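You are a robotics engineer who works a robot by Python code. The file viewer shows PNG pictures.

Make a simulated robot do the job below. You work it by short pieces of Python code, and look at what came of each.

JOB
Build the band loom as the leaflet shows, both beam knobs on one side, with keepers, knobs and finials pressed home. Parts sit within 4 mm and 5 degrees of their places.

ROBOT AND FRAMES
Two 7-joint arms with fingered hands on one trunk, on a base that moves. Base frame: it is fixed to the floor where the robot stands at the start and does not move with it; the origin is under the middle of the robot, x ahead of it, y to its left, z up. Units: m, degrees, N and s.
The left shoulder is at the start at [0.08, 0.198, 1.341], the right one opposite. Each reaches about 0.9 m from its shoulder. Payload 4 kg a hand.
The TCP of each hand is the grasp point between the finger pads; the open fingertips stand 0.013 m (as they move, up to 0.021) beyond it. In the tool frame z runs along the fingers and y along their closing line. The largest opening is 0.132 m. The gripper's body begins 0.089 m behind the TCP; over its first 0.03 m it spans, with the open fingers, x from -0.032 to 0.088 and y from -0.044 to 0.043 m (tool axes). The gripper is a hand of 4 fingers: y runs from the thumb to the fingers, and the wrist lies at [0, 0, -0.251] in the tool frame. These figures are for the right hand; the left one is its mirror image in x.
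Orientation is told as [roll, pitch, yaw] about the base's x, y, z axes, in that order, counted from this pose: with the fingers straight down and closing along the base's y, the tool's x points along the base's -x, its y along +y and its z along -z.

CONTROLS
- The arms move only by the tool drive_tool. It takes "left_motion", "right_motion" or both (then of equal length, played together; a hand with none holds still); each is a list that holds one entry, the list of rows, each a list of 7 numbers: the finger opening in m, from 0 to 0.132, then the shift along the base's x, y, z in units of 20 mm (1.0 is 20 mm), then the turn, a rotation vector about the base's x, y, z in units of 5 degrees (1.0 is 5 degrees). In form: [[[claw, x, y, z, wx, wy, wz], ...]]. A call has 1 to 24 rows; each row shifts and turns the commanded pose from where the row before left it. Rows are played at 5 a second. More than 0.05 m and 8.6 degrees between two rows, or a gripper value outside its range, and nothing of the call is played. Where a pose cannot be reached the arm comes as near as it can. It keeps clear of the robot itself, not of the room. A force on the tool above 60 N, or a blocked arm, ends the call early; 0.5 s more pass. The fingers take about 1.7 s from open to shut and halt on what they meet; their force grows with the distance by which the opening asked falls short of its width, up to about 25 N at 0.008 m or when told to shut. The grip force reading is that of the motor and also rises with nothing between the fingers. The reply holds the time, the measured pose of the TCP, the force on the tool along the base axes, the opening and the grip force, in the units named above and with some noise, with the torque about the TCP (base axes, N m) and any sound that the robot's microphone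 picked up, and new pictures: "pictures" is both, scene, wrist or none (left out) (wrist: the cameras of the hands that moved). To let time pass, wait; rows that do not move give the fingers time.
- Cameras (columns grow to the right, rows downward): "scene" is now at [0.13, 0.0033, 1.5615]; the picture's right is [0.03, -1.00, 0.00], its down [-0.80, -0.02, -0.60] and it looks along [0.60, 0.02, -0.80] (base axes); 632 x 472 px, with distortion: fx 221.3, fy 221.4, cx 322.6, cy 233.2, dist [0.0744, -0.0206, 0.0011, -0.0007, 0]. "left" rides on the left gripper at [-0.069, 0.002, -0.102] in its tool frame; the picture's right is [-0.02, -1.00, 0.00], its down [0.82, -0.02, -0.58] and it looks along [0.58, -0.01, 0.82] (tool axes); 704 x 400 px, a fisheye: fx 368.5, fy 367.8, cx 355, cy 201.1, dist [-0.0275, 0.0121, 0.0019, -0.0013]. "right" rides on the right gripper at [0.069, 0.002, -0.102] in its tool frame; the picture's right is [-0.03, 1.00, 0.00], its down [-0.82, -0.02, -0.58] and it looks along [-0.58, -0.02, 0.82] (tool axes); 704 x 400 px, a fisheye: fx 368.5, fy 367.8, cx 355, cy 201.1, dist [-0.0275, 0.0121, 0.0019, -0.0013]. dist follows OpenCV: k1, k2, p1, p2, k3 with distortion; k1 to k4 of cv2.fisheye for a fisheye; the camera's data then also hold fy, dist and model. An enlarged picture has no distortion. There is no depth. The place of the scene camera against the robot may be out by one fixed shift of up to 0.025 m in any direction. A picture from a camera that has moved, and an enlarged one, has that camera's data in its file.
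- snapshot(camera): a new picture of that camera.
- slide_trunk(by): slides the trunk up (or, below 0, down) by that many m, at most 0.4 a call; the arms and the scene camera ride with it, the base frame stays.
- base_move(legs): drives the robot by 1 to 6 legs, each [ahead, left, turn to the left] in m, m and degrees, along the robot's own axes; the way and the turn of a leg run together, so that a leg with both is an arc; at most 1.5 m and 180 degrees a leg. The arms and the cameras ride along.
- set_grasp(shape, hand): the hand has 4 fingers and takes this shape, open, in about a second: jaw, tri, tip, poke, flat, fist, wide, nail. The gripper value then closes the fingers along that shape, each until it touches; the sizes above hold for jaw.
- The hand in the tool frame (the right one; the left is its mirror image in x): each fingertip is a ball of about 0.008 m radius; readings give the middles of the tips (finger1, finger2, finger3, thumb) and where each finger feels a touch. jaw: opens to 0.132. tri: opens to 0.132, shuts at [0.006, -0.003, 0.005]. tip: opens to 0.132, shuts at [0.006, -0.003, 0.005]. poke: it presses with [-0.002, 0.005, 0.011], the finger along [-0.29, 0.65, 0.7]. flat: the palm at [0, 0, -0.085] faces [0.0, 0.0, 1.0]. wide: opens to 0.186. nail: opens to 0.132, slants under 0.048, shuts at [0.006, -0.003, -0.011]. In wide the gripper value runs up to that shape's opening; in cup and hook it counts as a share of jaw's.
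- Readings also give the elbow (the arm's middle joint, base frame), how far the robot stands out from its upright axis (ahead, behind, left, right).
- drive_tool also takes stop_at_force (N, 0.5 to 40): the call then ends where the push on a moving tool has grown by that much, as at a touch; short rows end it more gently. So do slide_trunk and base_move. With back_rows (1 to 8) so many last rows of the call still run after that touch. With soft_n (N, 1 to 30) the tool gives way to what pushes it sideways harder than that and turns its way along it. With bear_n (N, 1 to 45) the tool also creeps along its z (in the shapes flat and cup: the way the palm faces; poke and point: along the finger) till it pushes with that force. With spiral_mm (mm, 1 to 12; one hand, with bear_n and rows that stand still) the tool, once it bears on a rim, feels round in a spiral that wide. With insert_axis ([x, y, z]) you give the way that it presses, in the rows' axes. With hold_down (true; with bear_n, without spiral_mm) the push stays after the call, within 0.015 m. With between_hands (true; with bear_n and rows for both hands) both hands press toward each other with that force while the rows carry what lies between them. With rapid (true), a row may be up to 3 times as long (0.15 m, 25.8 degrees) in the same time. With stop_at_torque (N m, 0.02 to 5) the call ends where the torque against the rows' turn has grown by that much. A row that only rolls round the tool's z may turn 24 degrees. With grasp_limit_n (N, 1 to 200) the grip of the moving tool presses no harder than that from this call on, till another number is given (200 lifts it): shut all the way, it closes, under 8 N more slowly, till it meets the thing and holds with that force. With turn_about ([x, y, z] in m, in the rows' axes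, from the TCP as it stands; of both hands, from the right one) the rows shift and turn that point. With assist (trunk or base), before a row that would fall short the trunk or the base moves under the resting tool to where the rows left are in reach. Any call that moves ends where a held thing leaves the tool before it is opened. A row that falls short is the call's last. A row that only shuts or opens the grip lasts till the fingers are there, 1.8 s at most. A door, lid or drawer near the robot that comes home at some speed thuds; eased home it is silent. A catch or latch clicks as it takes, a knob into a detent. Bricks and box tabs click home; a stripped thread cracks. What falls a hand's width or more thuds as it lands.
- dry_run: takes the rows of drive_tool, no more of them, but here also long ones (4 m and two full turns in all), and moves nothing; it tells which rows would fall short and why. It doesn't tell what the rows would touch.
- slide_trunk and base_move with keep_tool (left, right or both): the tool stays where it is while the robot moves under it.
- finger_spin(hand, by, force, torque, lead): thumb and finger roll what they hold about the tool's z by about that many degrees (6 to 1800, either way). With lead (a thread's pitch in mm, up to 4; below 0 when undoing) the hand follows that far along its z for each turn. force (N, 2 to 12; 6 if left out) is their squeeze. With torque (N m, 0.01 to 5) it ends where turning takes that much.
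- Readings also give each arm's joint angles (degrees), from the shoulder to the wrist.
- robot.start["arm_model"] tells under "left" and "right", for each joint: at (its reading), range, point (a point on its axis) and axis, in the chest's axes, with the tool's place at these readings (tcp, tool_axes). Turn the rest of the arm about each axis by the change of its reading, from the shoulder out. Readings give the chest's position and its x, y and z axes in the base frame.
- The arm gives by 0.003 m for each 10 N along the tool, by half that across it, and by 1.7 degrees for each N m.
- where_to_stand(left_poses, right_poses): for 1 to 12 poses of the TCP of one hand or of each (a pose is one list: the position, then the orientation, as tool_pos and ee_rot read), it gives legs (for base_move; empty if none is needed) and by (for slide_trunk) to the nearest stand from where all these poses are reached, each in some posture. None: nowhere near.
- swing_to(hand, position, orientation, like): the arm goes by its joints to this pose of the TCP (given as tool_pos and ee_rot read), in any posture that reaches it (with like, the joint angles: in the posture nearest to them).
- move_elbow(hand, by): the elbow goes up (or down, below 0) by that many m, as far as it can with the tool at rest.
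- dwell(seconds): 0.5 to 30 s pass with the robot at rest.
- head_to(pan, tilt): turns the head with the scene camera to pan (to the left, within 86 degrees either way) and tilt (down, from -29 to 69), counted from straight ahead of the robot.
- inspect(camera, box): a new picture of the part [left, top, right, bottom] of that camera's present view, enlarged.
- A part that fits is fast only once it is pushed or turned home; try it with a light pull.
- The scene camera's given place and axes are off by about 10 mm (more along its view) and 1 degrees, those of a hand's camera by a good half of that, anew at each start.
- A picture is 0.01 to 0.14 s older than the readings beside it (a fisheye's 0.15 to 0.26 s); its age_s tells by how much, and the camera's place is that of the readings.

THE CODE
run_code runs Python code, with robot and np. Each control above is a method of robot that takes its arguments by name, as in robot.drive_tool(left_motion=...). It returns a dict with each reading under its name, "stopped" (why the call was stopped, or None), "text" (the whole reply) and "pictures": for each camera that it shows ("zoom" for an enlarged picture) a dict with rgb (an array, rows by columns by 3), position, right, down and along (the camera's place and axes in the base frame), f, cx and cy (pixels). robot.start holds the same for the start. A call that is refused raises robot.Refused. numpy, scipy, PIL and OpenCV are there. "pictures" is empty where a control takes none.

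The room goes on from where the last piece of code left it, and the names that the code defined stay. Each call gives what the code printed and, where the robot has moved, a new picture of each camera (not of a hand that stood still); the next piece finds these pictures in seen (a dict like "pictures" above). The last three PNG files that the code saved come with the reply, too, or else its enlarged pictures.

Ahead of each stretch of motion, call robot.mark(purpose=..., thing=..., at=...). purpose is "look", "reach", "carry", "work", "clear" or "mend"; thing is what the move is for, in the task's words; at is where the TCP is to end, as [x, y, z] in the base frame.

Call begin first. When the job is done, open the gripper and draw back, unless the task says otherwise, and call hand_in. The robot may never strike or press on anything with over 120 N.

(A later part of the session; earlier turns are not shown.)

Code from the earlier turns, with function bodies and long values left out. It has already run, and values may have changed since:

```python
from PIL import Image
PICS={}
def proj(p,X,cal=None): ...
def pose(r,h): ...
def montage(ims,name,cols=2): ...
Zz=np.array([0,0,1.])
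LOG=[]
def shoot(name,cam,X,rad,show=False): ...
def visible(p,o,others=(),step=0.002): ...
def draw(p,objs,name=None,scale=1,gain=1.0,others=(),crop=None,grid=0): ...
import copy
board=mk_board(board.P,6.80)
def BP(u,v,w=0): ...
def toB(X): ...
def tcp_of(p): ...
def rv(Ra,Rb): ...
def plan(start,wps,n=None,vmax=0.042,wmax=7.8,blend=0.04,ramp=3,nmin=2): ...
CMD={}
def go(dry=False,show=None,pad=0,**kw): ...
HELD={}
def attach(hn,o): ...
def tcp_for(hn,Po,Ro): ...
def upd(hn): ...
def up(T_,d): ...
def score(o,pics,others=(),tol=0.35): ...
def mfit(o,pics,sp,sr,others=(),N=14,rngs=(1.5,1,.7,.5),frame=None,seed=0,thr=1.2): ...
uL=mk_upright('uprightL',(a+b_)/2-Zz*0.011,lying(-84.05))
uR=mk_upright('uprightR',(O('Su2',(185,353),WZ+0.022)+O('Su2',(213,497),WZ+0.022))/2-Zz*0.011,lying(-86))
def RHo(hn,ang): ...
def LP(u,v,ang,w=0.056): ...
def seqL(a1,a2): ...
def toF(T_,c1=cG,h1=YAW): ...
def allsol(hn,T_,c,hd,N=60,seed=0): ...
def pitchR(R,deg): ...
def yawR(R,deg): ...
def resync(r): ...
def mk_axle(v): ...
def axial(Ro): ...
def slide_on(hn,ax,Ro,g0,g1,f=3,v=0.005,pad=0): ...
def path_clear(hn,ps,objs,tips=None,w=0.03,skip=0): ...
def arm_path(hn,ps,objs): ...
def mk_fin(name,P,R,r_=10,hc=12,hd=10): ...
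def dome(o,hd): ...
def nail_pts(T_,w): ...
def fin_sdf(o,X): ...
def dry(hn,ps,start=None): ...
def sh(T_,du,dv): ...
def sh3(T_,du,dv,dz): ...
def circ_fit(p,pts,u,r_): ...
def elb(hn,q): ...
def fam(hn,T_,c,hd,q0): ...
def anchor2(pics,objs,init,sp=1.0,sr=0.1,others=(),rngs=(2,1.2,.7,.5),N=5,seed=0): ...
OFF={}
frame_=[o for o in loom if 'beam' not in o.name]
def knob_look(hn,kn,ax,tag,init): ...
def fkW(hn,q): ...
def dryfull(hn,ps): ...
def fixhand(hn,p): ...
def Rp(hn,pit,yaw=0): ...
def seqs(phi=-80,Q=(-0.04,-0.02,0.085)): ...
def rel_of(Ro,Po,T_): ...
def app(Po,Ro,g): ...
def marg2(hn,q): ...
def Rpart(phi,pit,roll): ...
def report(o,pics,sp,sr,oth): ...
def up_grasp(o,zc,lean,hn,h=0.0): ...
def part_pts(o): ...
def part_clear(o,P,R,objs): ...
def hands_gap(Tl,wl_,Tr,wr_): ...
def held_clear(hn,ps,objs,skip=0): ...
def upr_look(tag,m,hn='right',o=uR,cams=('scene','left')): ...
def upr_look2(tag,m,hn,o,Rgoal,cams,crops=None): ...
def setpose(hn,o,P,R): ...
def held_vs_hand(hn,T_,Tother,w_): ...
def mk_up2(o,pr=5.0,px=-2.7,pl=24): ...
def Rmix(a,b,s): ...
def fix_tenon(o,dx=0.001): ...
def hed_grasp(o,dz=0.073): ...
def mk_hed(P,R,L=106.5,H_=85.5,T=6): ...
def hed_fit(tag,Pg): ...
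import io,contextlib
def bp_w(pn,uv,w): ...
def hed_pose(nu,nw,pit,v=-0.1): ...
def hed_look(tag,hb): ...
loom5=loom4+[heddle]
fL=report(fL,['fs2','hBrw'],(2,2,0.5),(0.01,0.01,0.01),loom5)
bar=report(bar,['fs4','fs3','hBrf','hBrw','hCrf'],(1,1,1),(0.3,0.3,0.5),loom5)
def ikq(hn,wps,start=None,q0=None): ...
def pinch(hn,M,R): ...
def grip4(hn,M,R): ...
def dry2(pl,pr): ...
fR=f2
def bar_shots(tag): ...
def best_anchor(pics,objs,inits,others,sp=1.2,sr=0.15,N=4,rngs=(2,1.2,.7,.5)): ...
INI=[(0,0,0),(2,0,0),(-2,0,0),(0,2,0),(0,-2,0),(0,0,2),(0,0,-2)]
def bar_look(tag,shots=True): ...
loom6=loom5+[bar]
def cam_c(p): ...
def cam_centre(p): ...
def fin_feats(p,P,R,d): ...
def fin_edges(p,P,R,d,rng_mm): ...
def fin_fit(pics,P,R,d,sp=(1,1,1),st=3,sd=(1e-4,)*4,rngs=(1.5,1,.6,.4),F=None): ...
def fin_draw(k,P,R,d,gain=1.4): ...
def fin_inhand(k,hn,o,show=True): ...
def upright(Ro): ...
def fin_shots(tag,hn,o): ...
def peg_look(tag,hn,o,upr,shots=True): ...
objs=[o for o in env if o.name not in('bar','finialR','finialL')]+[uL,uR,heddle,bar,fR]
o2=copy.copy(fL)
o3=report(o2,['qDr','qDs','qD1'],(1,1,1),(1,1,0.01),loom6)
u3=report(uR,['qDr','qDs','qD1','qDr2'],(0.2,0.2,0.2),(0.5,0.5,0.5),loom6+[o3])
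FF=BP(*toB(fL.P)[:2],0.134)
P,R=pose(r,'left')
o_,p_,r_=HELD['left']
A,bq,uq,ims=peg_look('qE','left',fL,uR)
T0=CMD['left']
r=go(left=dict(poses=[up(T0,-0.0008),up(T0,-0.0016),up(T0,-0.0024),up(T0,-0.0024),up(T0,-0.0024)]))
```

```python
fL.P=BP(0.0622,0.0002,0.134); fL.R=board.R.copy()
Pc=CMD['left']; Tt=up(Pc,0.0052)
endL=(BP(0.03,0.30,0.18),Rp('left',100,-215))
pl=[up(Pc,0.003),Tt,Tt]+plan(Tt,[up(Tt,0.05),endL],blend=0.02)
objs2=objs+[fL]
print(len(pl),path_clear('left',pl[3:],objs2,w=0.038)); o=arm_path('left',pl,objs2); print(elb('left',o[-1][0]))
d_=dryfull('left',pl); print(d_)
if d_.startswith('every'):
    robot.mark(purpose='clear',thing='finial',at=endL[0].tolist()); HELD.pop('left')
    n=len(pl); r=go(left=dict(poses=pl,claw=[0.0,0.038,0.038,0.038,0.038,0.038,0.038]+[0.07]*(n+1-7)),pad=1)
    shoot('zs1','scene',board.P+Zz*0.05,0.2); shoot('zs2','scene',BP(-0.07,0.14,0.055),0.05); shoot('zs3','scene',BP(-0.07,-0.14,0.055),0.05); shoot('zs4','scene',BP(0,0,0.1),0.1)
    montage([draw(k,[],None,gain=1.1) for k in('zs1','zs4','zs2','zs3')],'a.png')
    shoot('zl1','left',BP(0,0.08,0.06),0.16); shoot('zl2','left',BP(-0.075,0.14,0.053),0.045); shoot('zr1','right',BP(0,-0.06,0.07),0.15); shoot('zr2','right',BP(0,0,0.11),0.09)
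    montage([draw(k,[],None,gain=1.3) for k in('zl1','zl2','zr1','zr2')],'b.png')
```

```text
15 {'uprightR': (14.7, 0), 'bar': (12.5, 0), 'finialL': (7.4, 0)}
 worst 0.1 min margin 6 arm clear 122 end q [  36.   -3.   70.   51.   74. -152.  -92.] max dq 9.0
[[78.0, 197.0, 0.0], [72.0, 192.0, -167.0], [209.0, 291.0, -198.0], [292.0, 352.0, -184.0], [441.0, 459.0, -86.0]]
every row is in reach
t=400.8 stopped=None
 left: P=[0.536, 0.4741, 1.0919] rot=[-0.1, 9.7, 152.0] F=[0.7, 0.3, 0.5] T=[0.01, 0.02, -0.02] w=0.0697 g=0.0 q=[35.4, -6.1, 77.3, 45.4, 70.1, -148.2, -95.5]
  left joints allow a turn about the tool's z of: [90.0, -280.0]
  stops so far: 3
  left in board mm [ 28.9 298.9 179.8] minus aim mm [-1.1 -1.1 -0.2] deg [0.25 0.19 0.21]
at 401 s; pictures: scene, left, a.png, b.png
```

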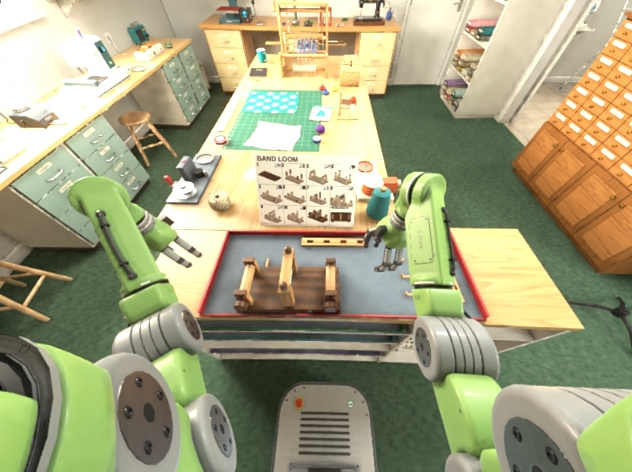

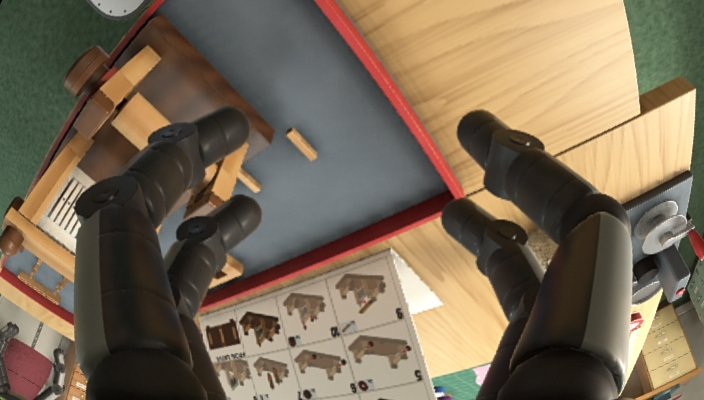

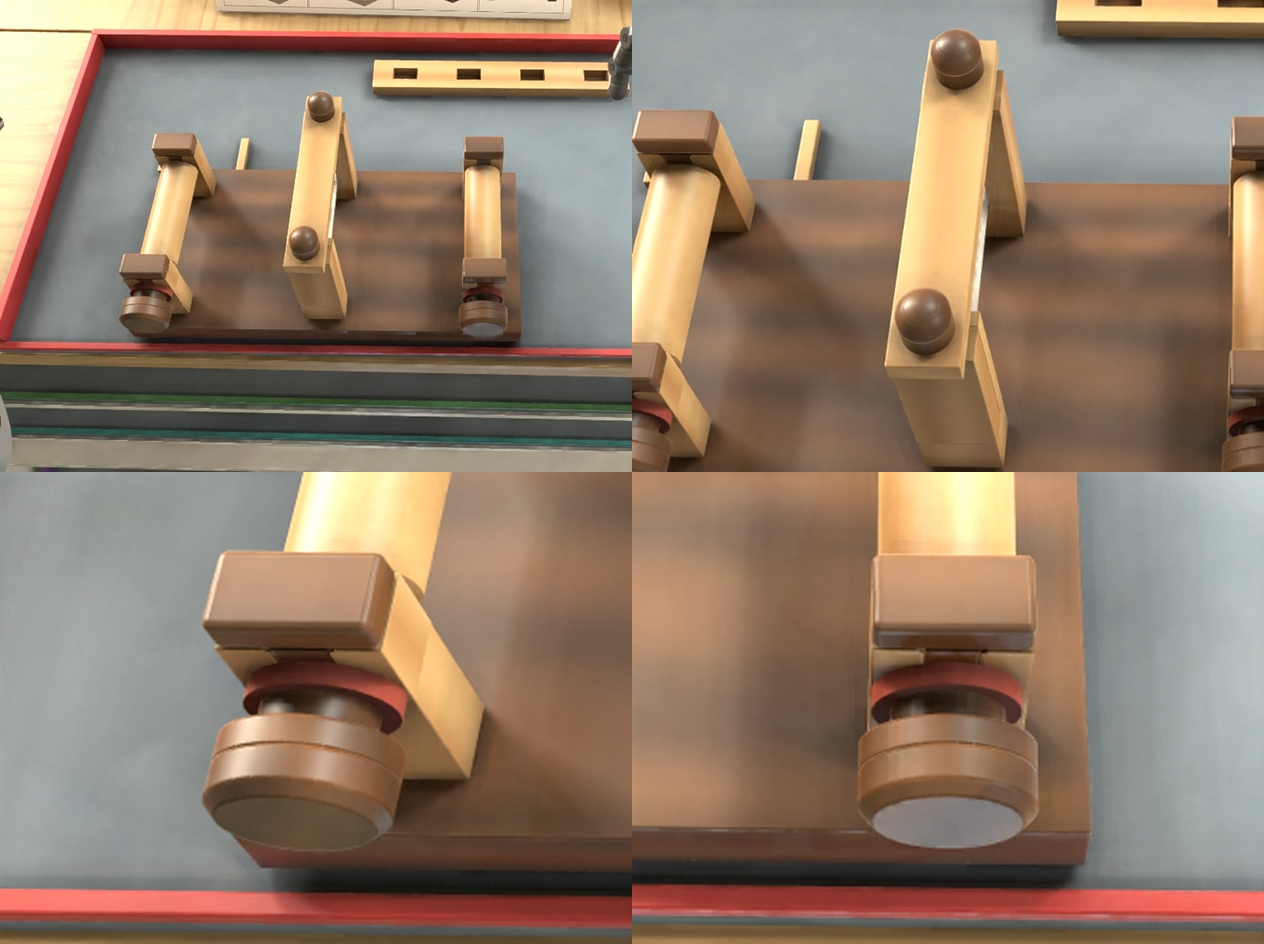

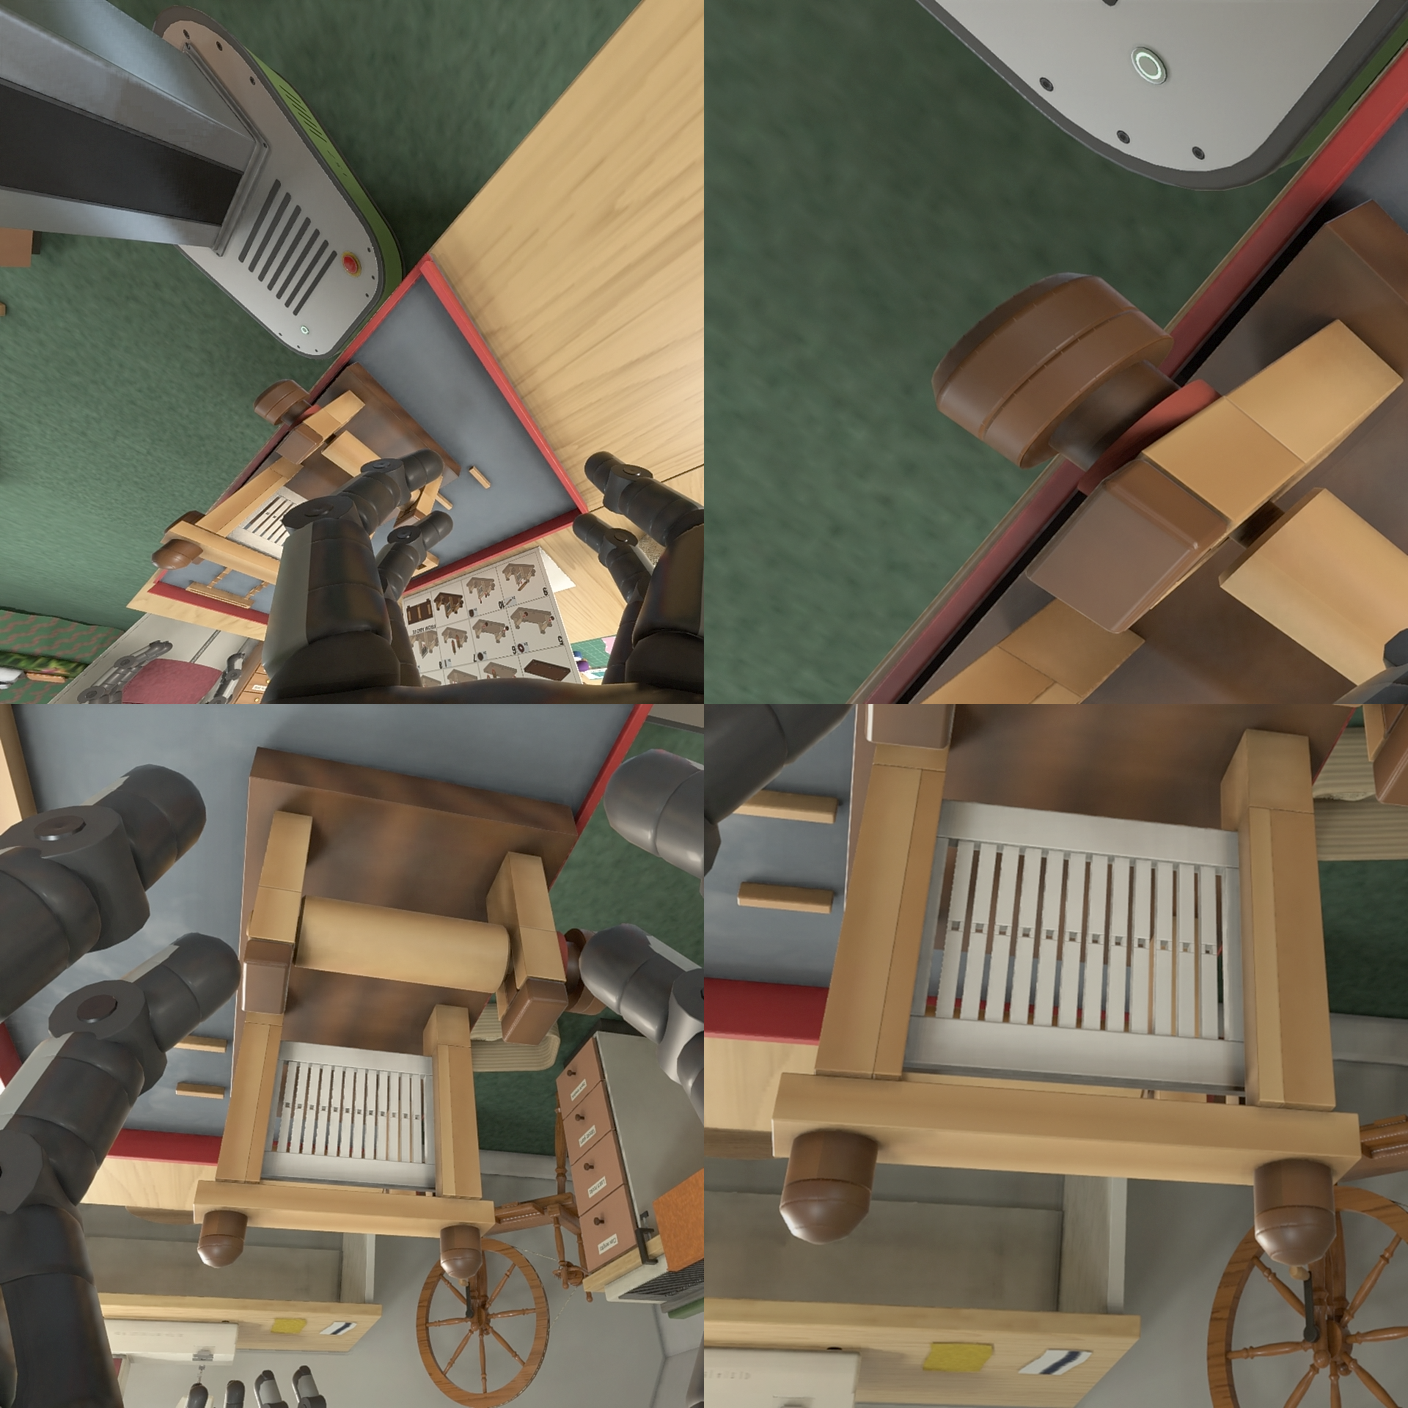

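```python
allp=loom5+[bar,fL,fR]
shoot('zr3','right',BP(-0.06,-0.14,0.053),0.05); shoot('zr4','right',BP(0.03,-0.14,0.053),0.06); shoot('zl3','left',BP(0,0.14,0.05),0.09); shoot('zs5','scene',BP(0.04,0.14,0.055),0.06); shoot('zs6','scene',BP(0.04,-0.14,0.055),0.06)
best_anchor(['zs1','zs4','zs2','zs3'],[board,uL,uR,bar],[OFF['scene'],(0,0,0)],allp)
best_anchor(['zr1','zr2','zr3','zr4'],[board,uL,uR,bar],[OFF['right']]+INI,allp)
best_anchor(['zl1','zl2','zl3'],[board,uL,bar]+frame_[1:3],INI,allp)
pics=['zs1','zs2','zs3','zs4','zs5','zs6','zr1','zr2','zr3','zr4','zl1','zl2','zl3']
for o in allp:
    if o is board: continue
    q=copy.copy(o)
    use=[k for k in pics if len(visible(PICS[k],o,allp,0.0012)[0])>15 and (lambda uv:((uv>0)&(uv<np.array(PICS[k]['rgb'].shape[1::-1]))).all(1).sum()>15)(proj(PICS[k],o.W(visible(PICS[k],o,allp,0.0012)[0])))]
    with contextlib.redirect_stdout(io.StringIO()): mfit(q,use,(1.2,1.2,1.2),(1,1,1),others=[x for x in allp if x is not o],N=5)
    print(o.name,'model',np.round(toB(o.P)*1000,1),'now',np.round(toB(q.P)*1000,1),'turn',np.round(np.degrees(rv(o.R,q.R))@board.R,1),'score',round(score(q,use,[x for x in allp if x is not o]),2))
p=robot.inspect(camera='scene',box=[250,150,362,232])['pictures']['zoom']
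Image.fromarray(p['rgb']).resize((1264,int(1264*p['rgb'].shape[0]/p['rgb'].shape[1]))).save('b.png')
montage([draw(k,allp,None,gain=1.3) for k in('zr3','zl2','zs3','zs2')],'a.png')
```

```text
anchor ('scene', 400.8) mm [-1.93 -2.81 -1.12] deg [ 0.22 -0.14 -0.02] n 1897 med 0.16 score 1121
anchor ('right', 400.8) mm [ 0.56 -0.28  1.59] deg [-0.25  0.05 -0.  ] n 2126 med 0.16 score 1216
anchor ('left', 400.8) mm [-2.46  2.28 -0.59] deg [-0.09 -0.31  0.07] n 1775 med 0.25 score 757
post1 model [ 58. 140.   0.] now [ 58.1 139.9   0.4] turn [ 0.2 -0.  -0.2] score 0.65
post2 model [-58. 140.   0.] now [-57.8 140.   -0.2] turn [ 0.2 -0.2 -0.1] score 0.62
post3 model [  58. -140.    0.] now [  58.2 -141.2    0.5] turn [-0.2 -0.1  0.4] score 0.54
post4 model [ -58. -140.    0.] now [ -58.6 -139.9   -0. ] turn [-0.1  0.1 -0.6] score 0.53
beam1 model [  1.9 139.3  55.7] now [  2.1 139.7  55.6] turn [-0.   0.5  0.1] score 0.62
beam2 model [  -0. -140.   56.] now [   1.2 -140.    56.1] turn [-0.   0.4 -0.1] score 0.64
k1 model [  58. -140.   78.] now [  58.  -140.8   77.9] turn [0.2 0.3 0.8] score 0.53
k2 model [ 58. 140.  78.] now [ 58.8 140.   77.7] turn [-0.4 -0.4 -0.1] score 0.39
k3 model [-58. 140.  78.] now [-58.  139.6  78.4] turn [-1.  -2.   0.2] score 0.49
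k4 model [ -58. -140.   78.] now [ -58.6 -139.8   78.5] turn [-0.6 -0.1  0.1] score 0.51
washerA model [ -68.  -139.6   56.2] now [ -67.6 -139.4   55.6] turn [ 1.  -0.8  0.1] score 0.54
washerB model [-67.3 139.7  55.5] now [-67.1 139.7  55.1] turn [ 1.  -0.2  0.4] score 0.49
knobL model [-72.9 139.6  56.5] now [-72.5 139.6  55.3] turn [-0.9  0.5 -0.2] score 0.35
knobR model [ -74.  -139.6   56.2] now [ -73.5 -139.1   55.8] turn [0.  0.6 0.9] score 0.33
uprightR model [58.9  0.2  0.4] now [58.9  0.1  0.6] turn [-0.  -0.1 -0.2] score 0.69
uprightL model [-59.5  -0.4   0.5] now [-59.1  -0.4  -0. ] turn [-0.  -0.2 -0.2] score 0.55
heddle model [-0.2 -0.  30.5] now [-0.2 -0.3 30.5] turn [-1.7  0.1  0.2] score 0.63
bar model [  0.4  -0.  121.9] now [  0.3   0.1 121.9] turn [ 0.2  0.  -0. ] score 0.5
finialL model [ 62.2   0.2 134. ] now [ 62.5  -0.4 133.4] turn [-0.8 -0.2  0.2] score 0.49
finialR model [-62.   -0.8 133.9] now [-62.1  -0.4 133.9] turn [0.7 0.1 0.3] score 0.35
at 401 s; pictures: b.png, a.png
```

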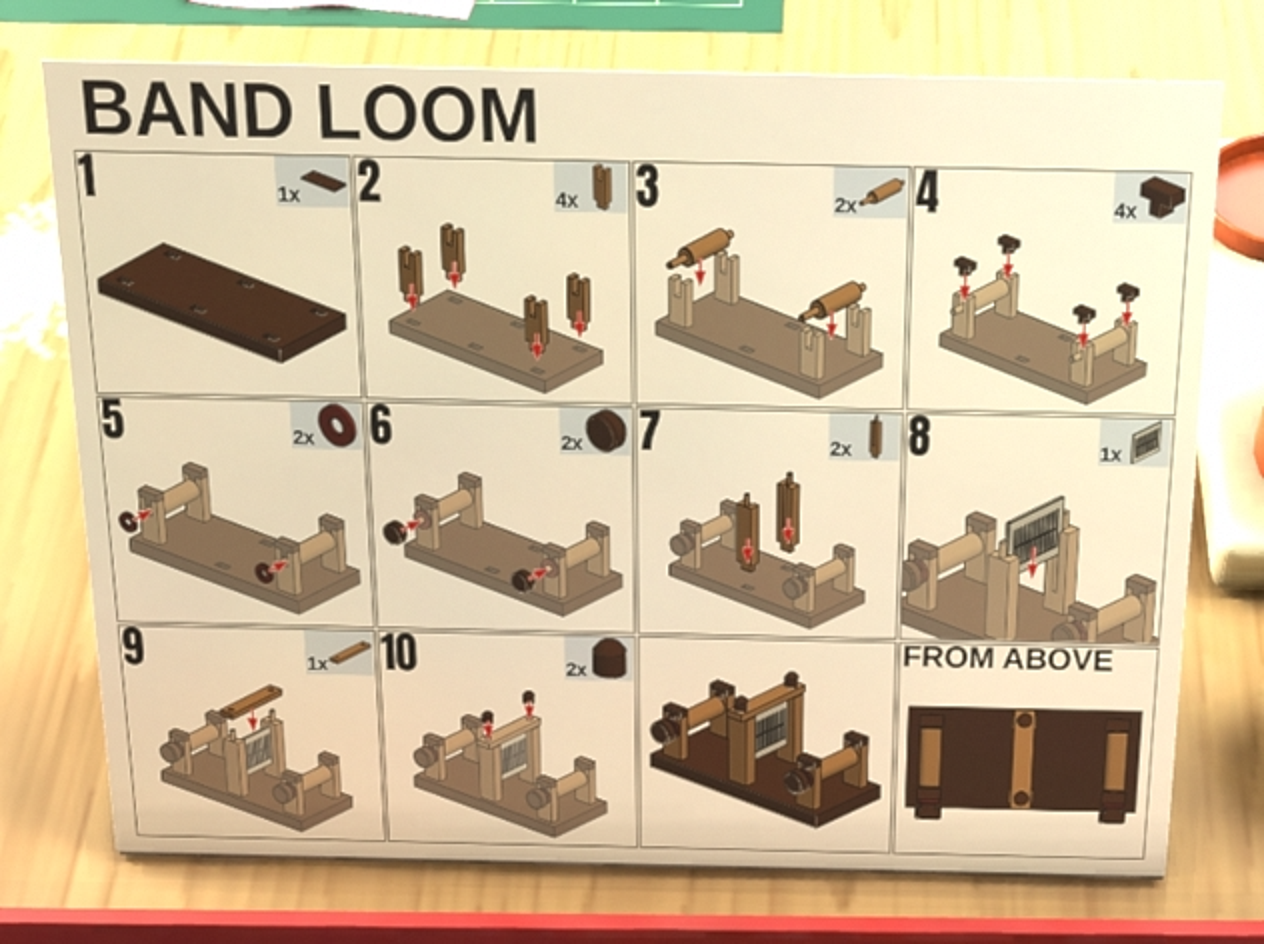

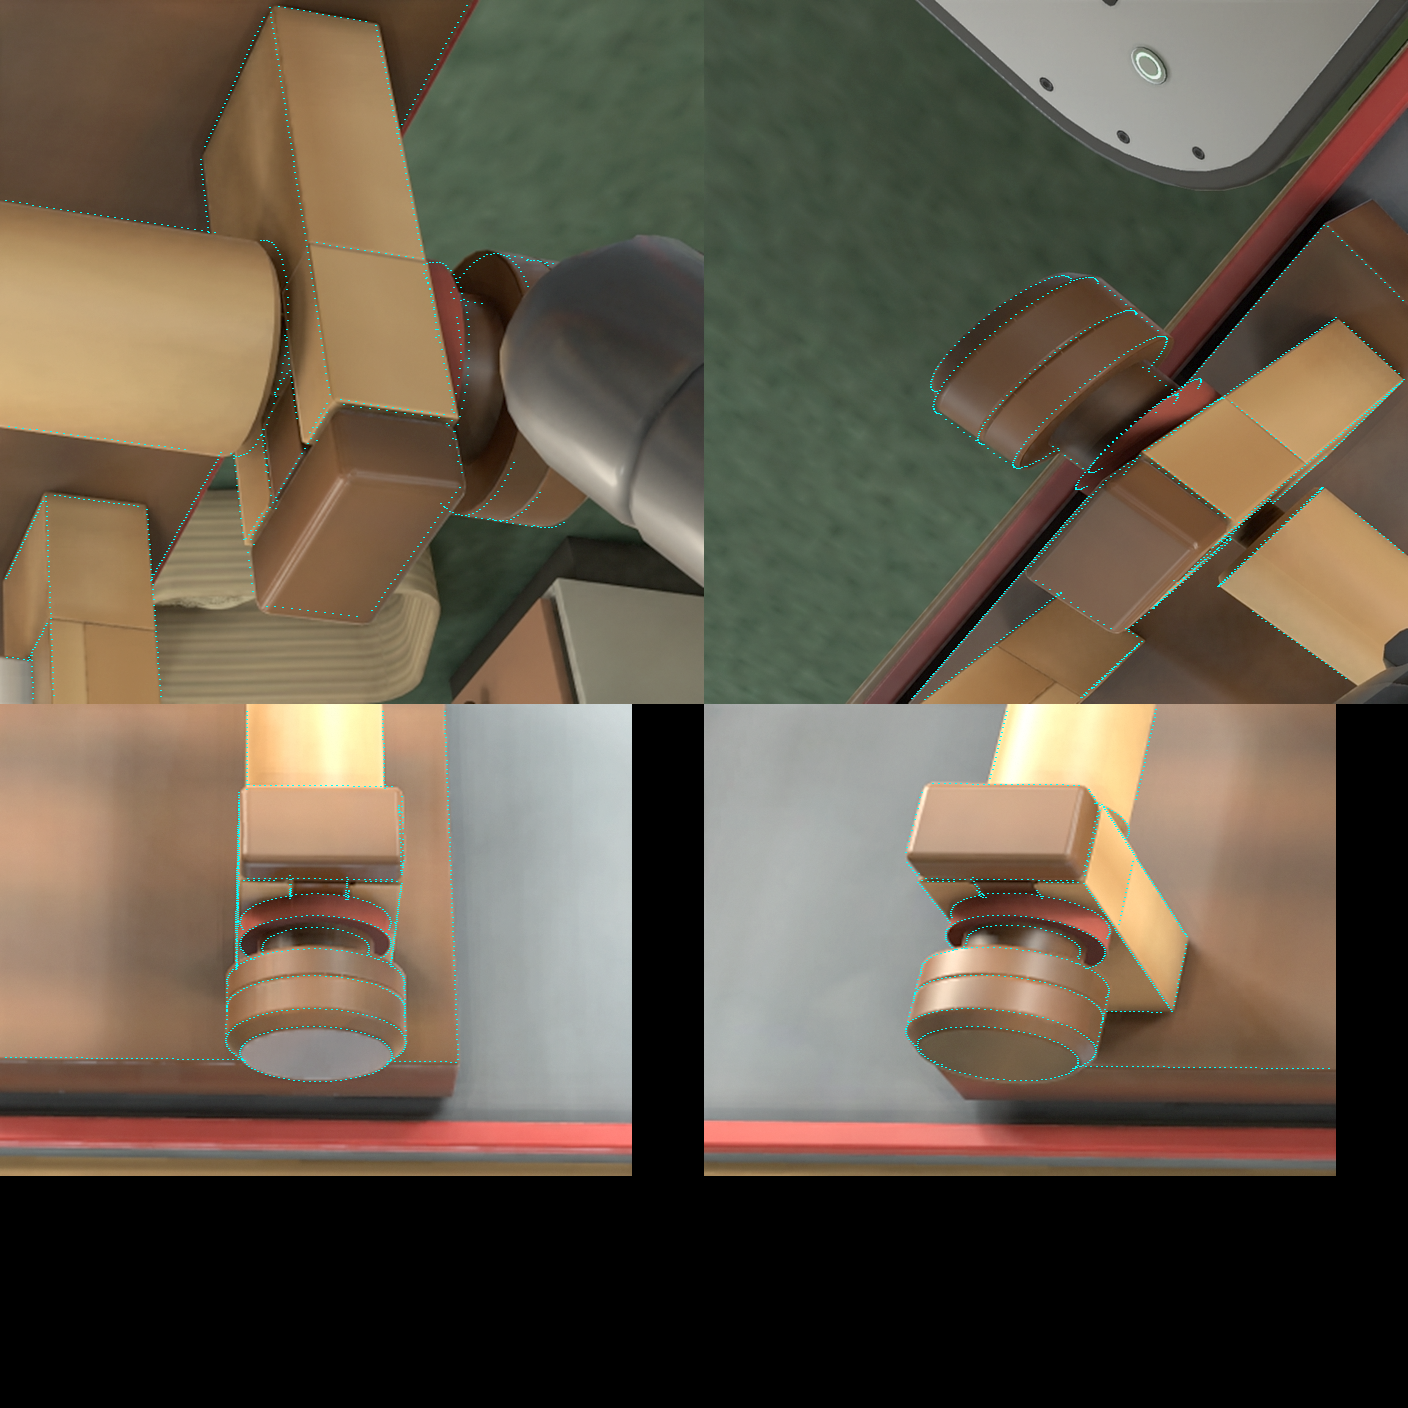

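Request:
hand_in()

```text
Handed in.
```

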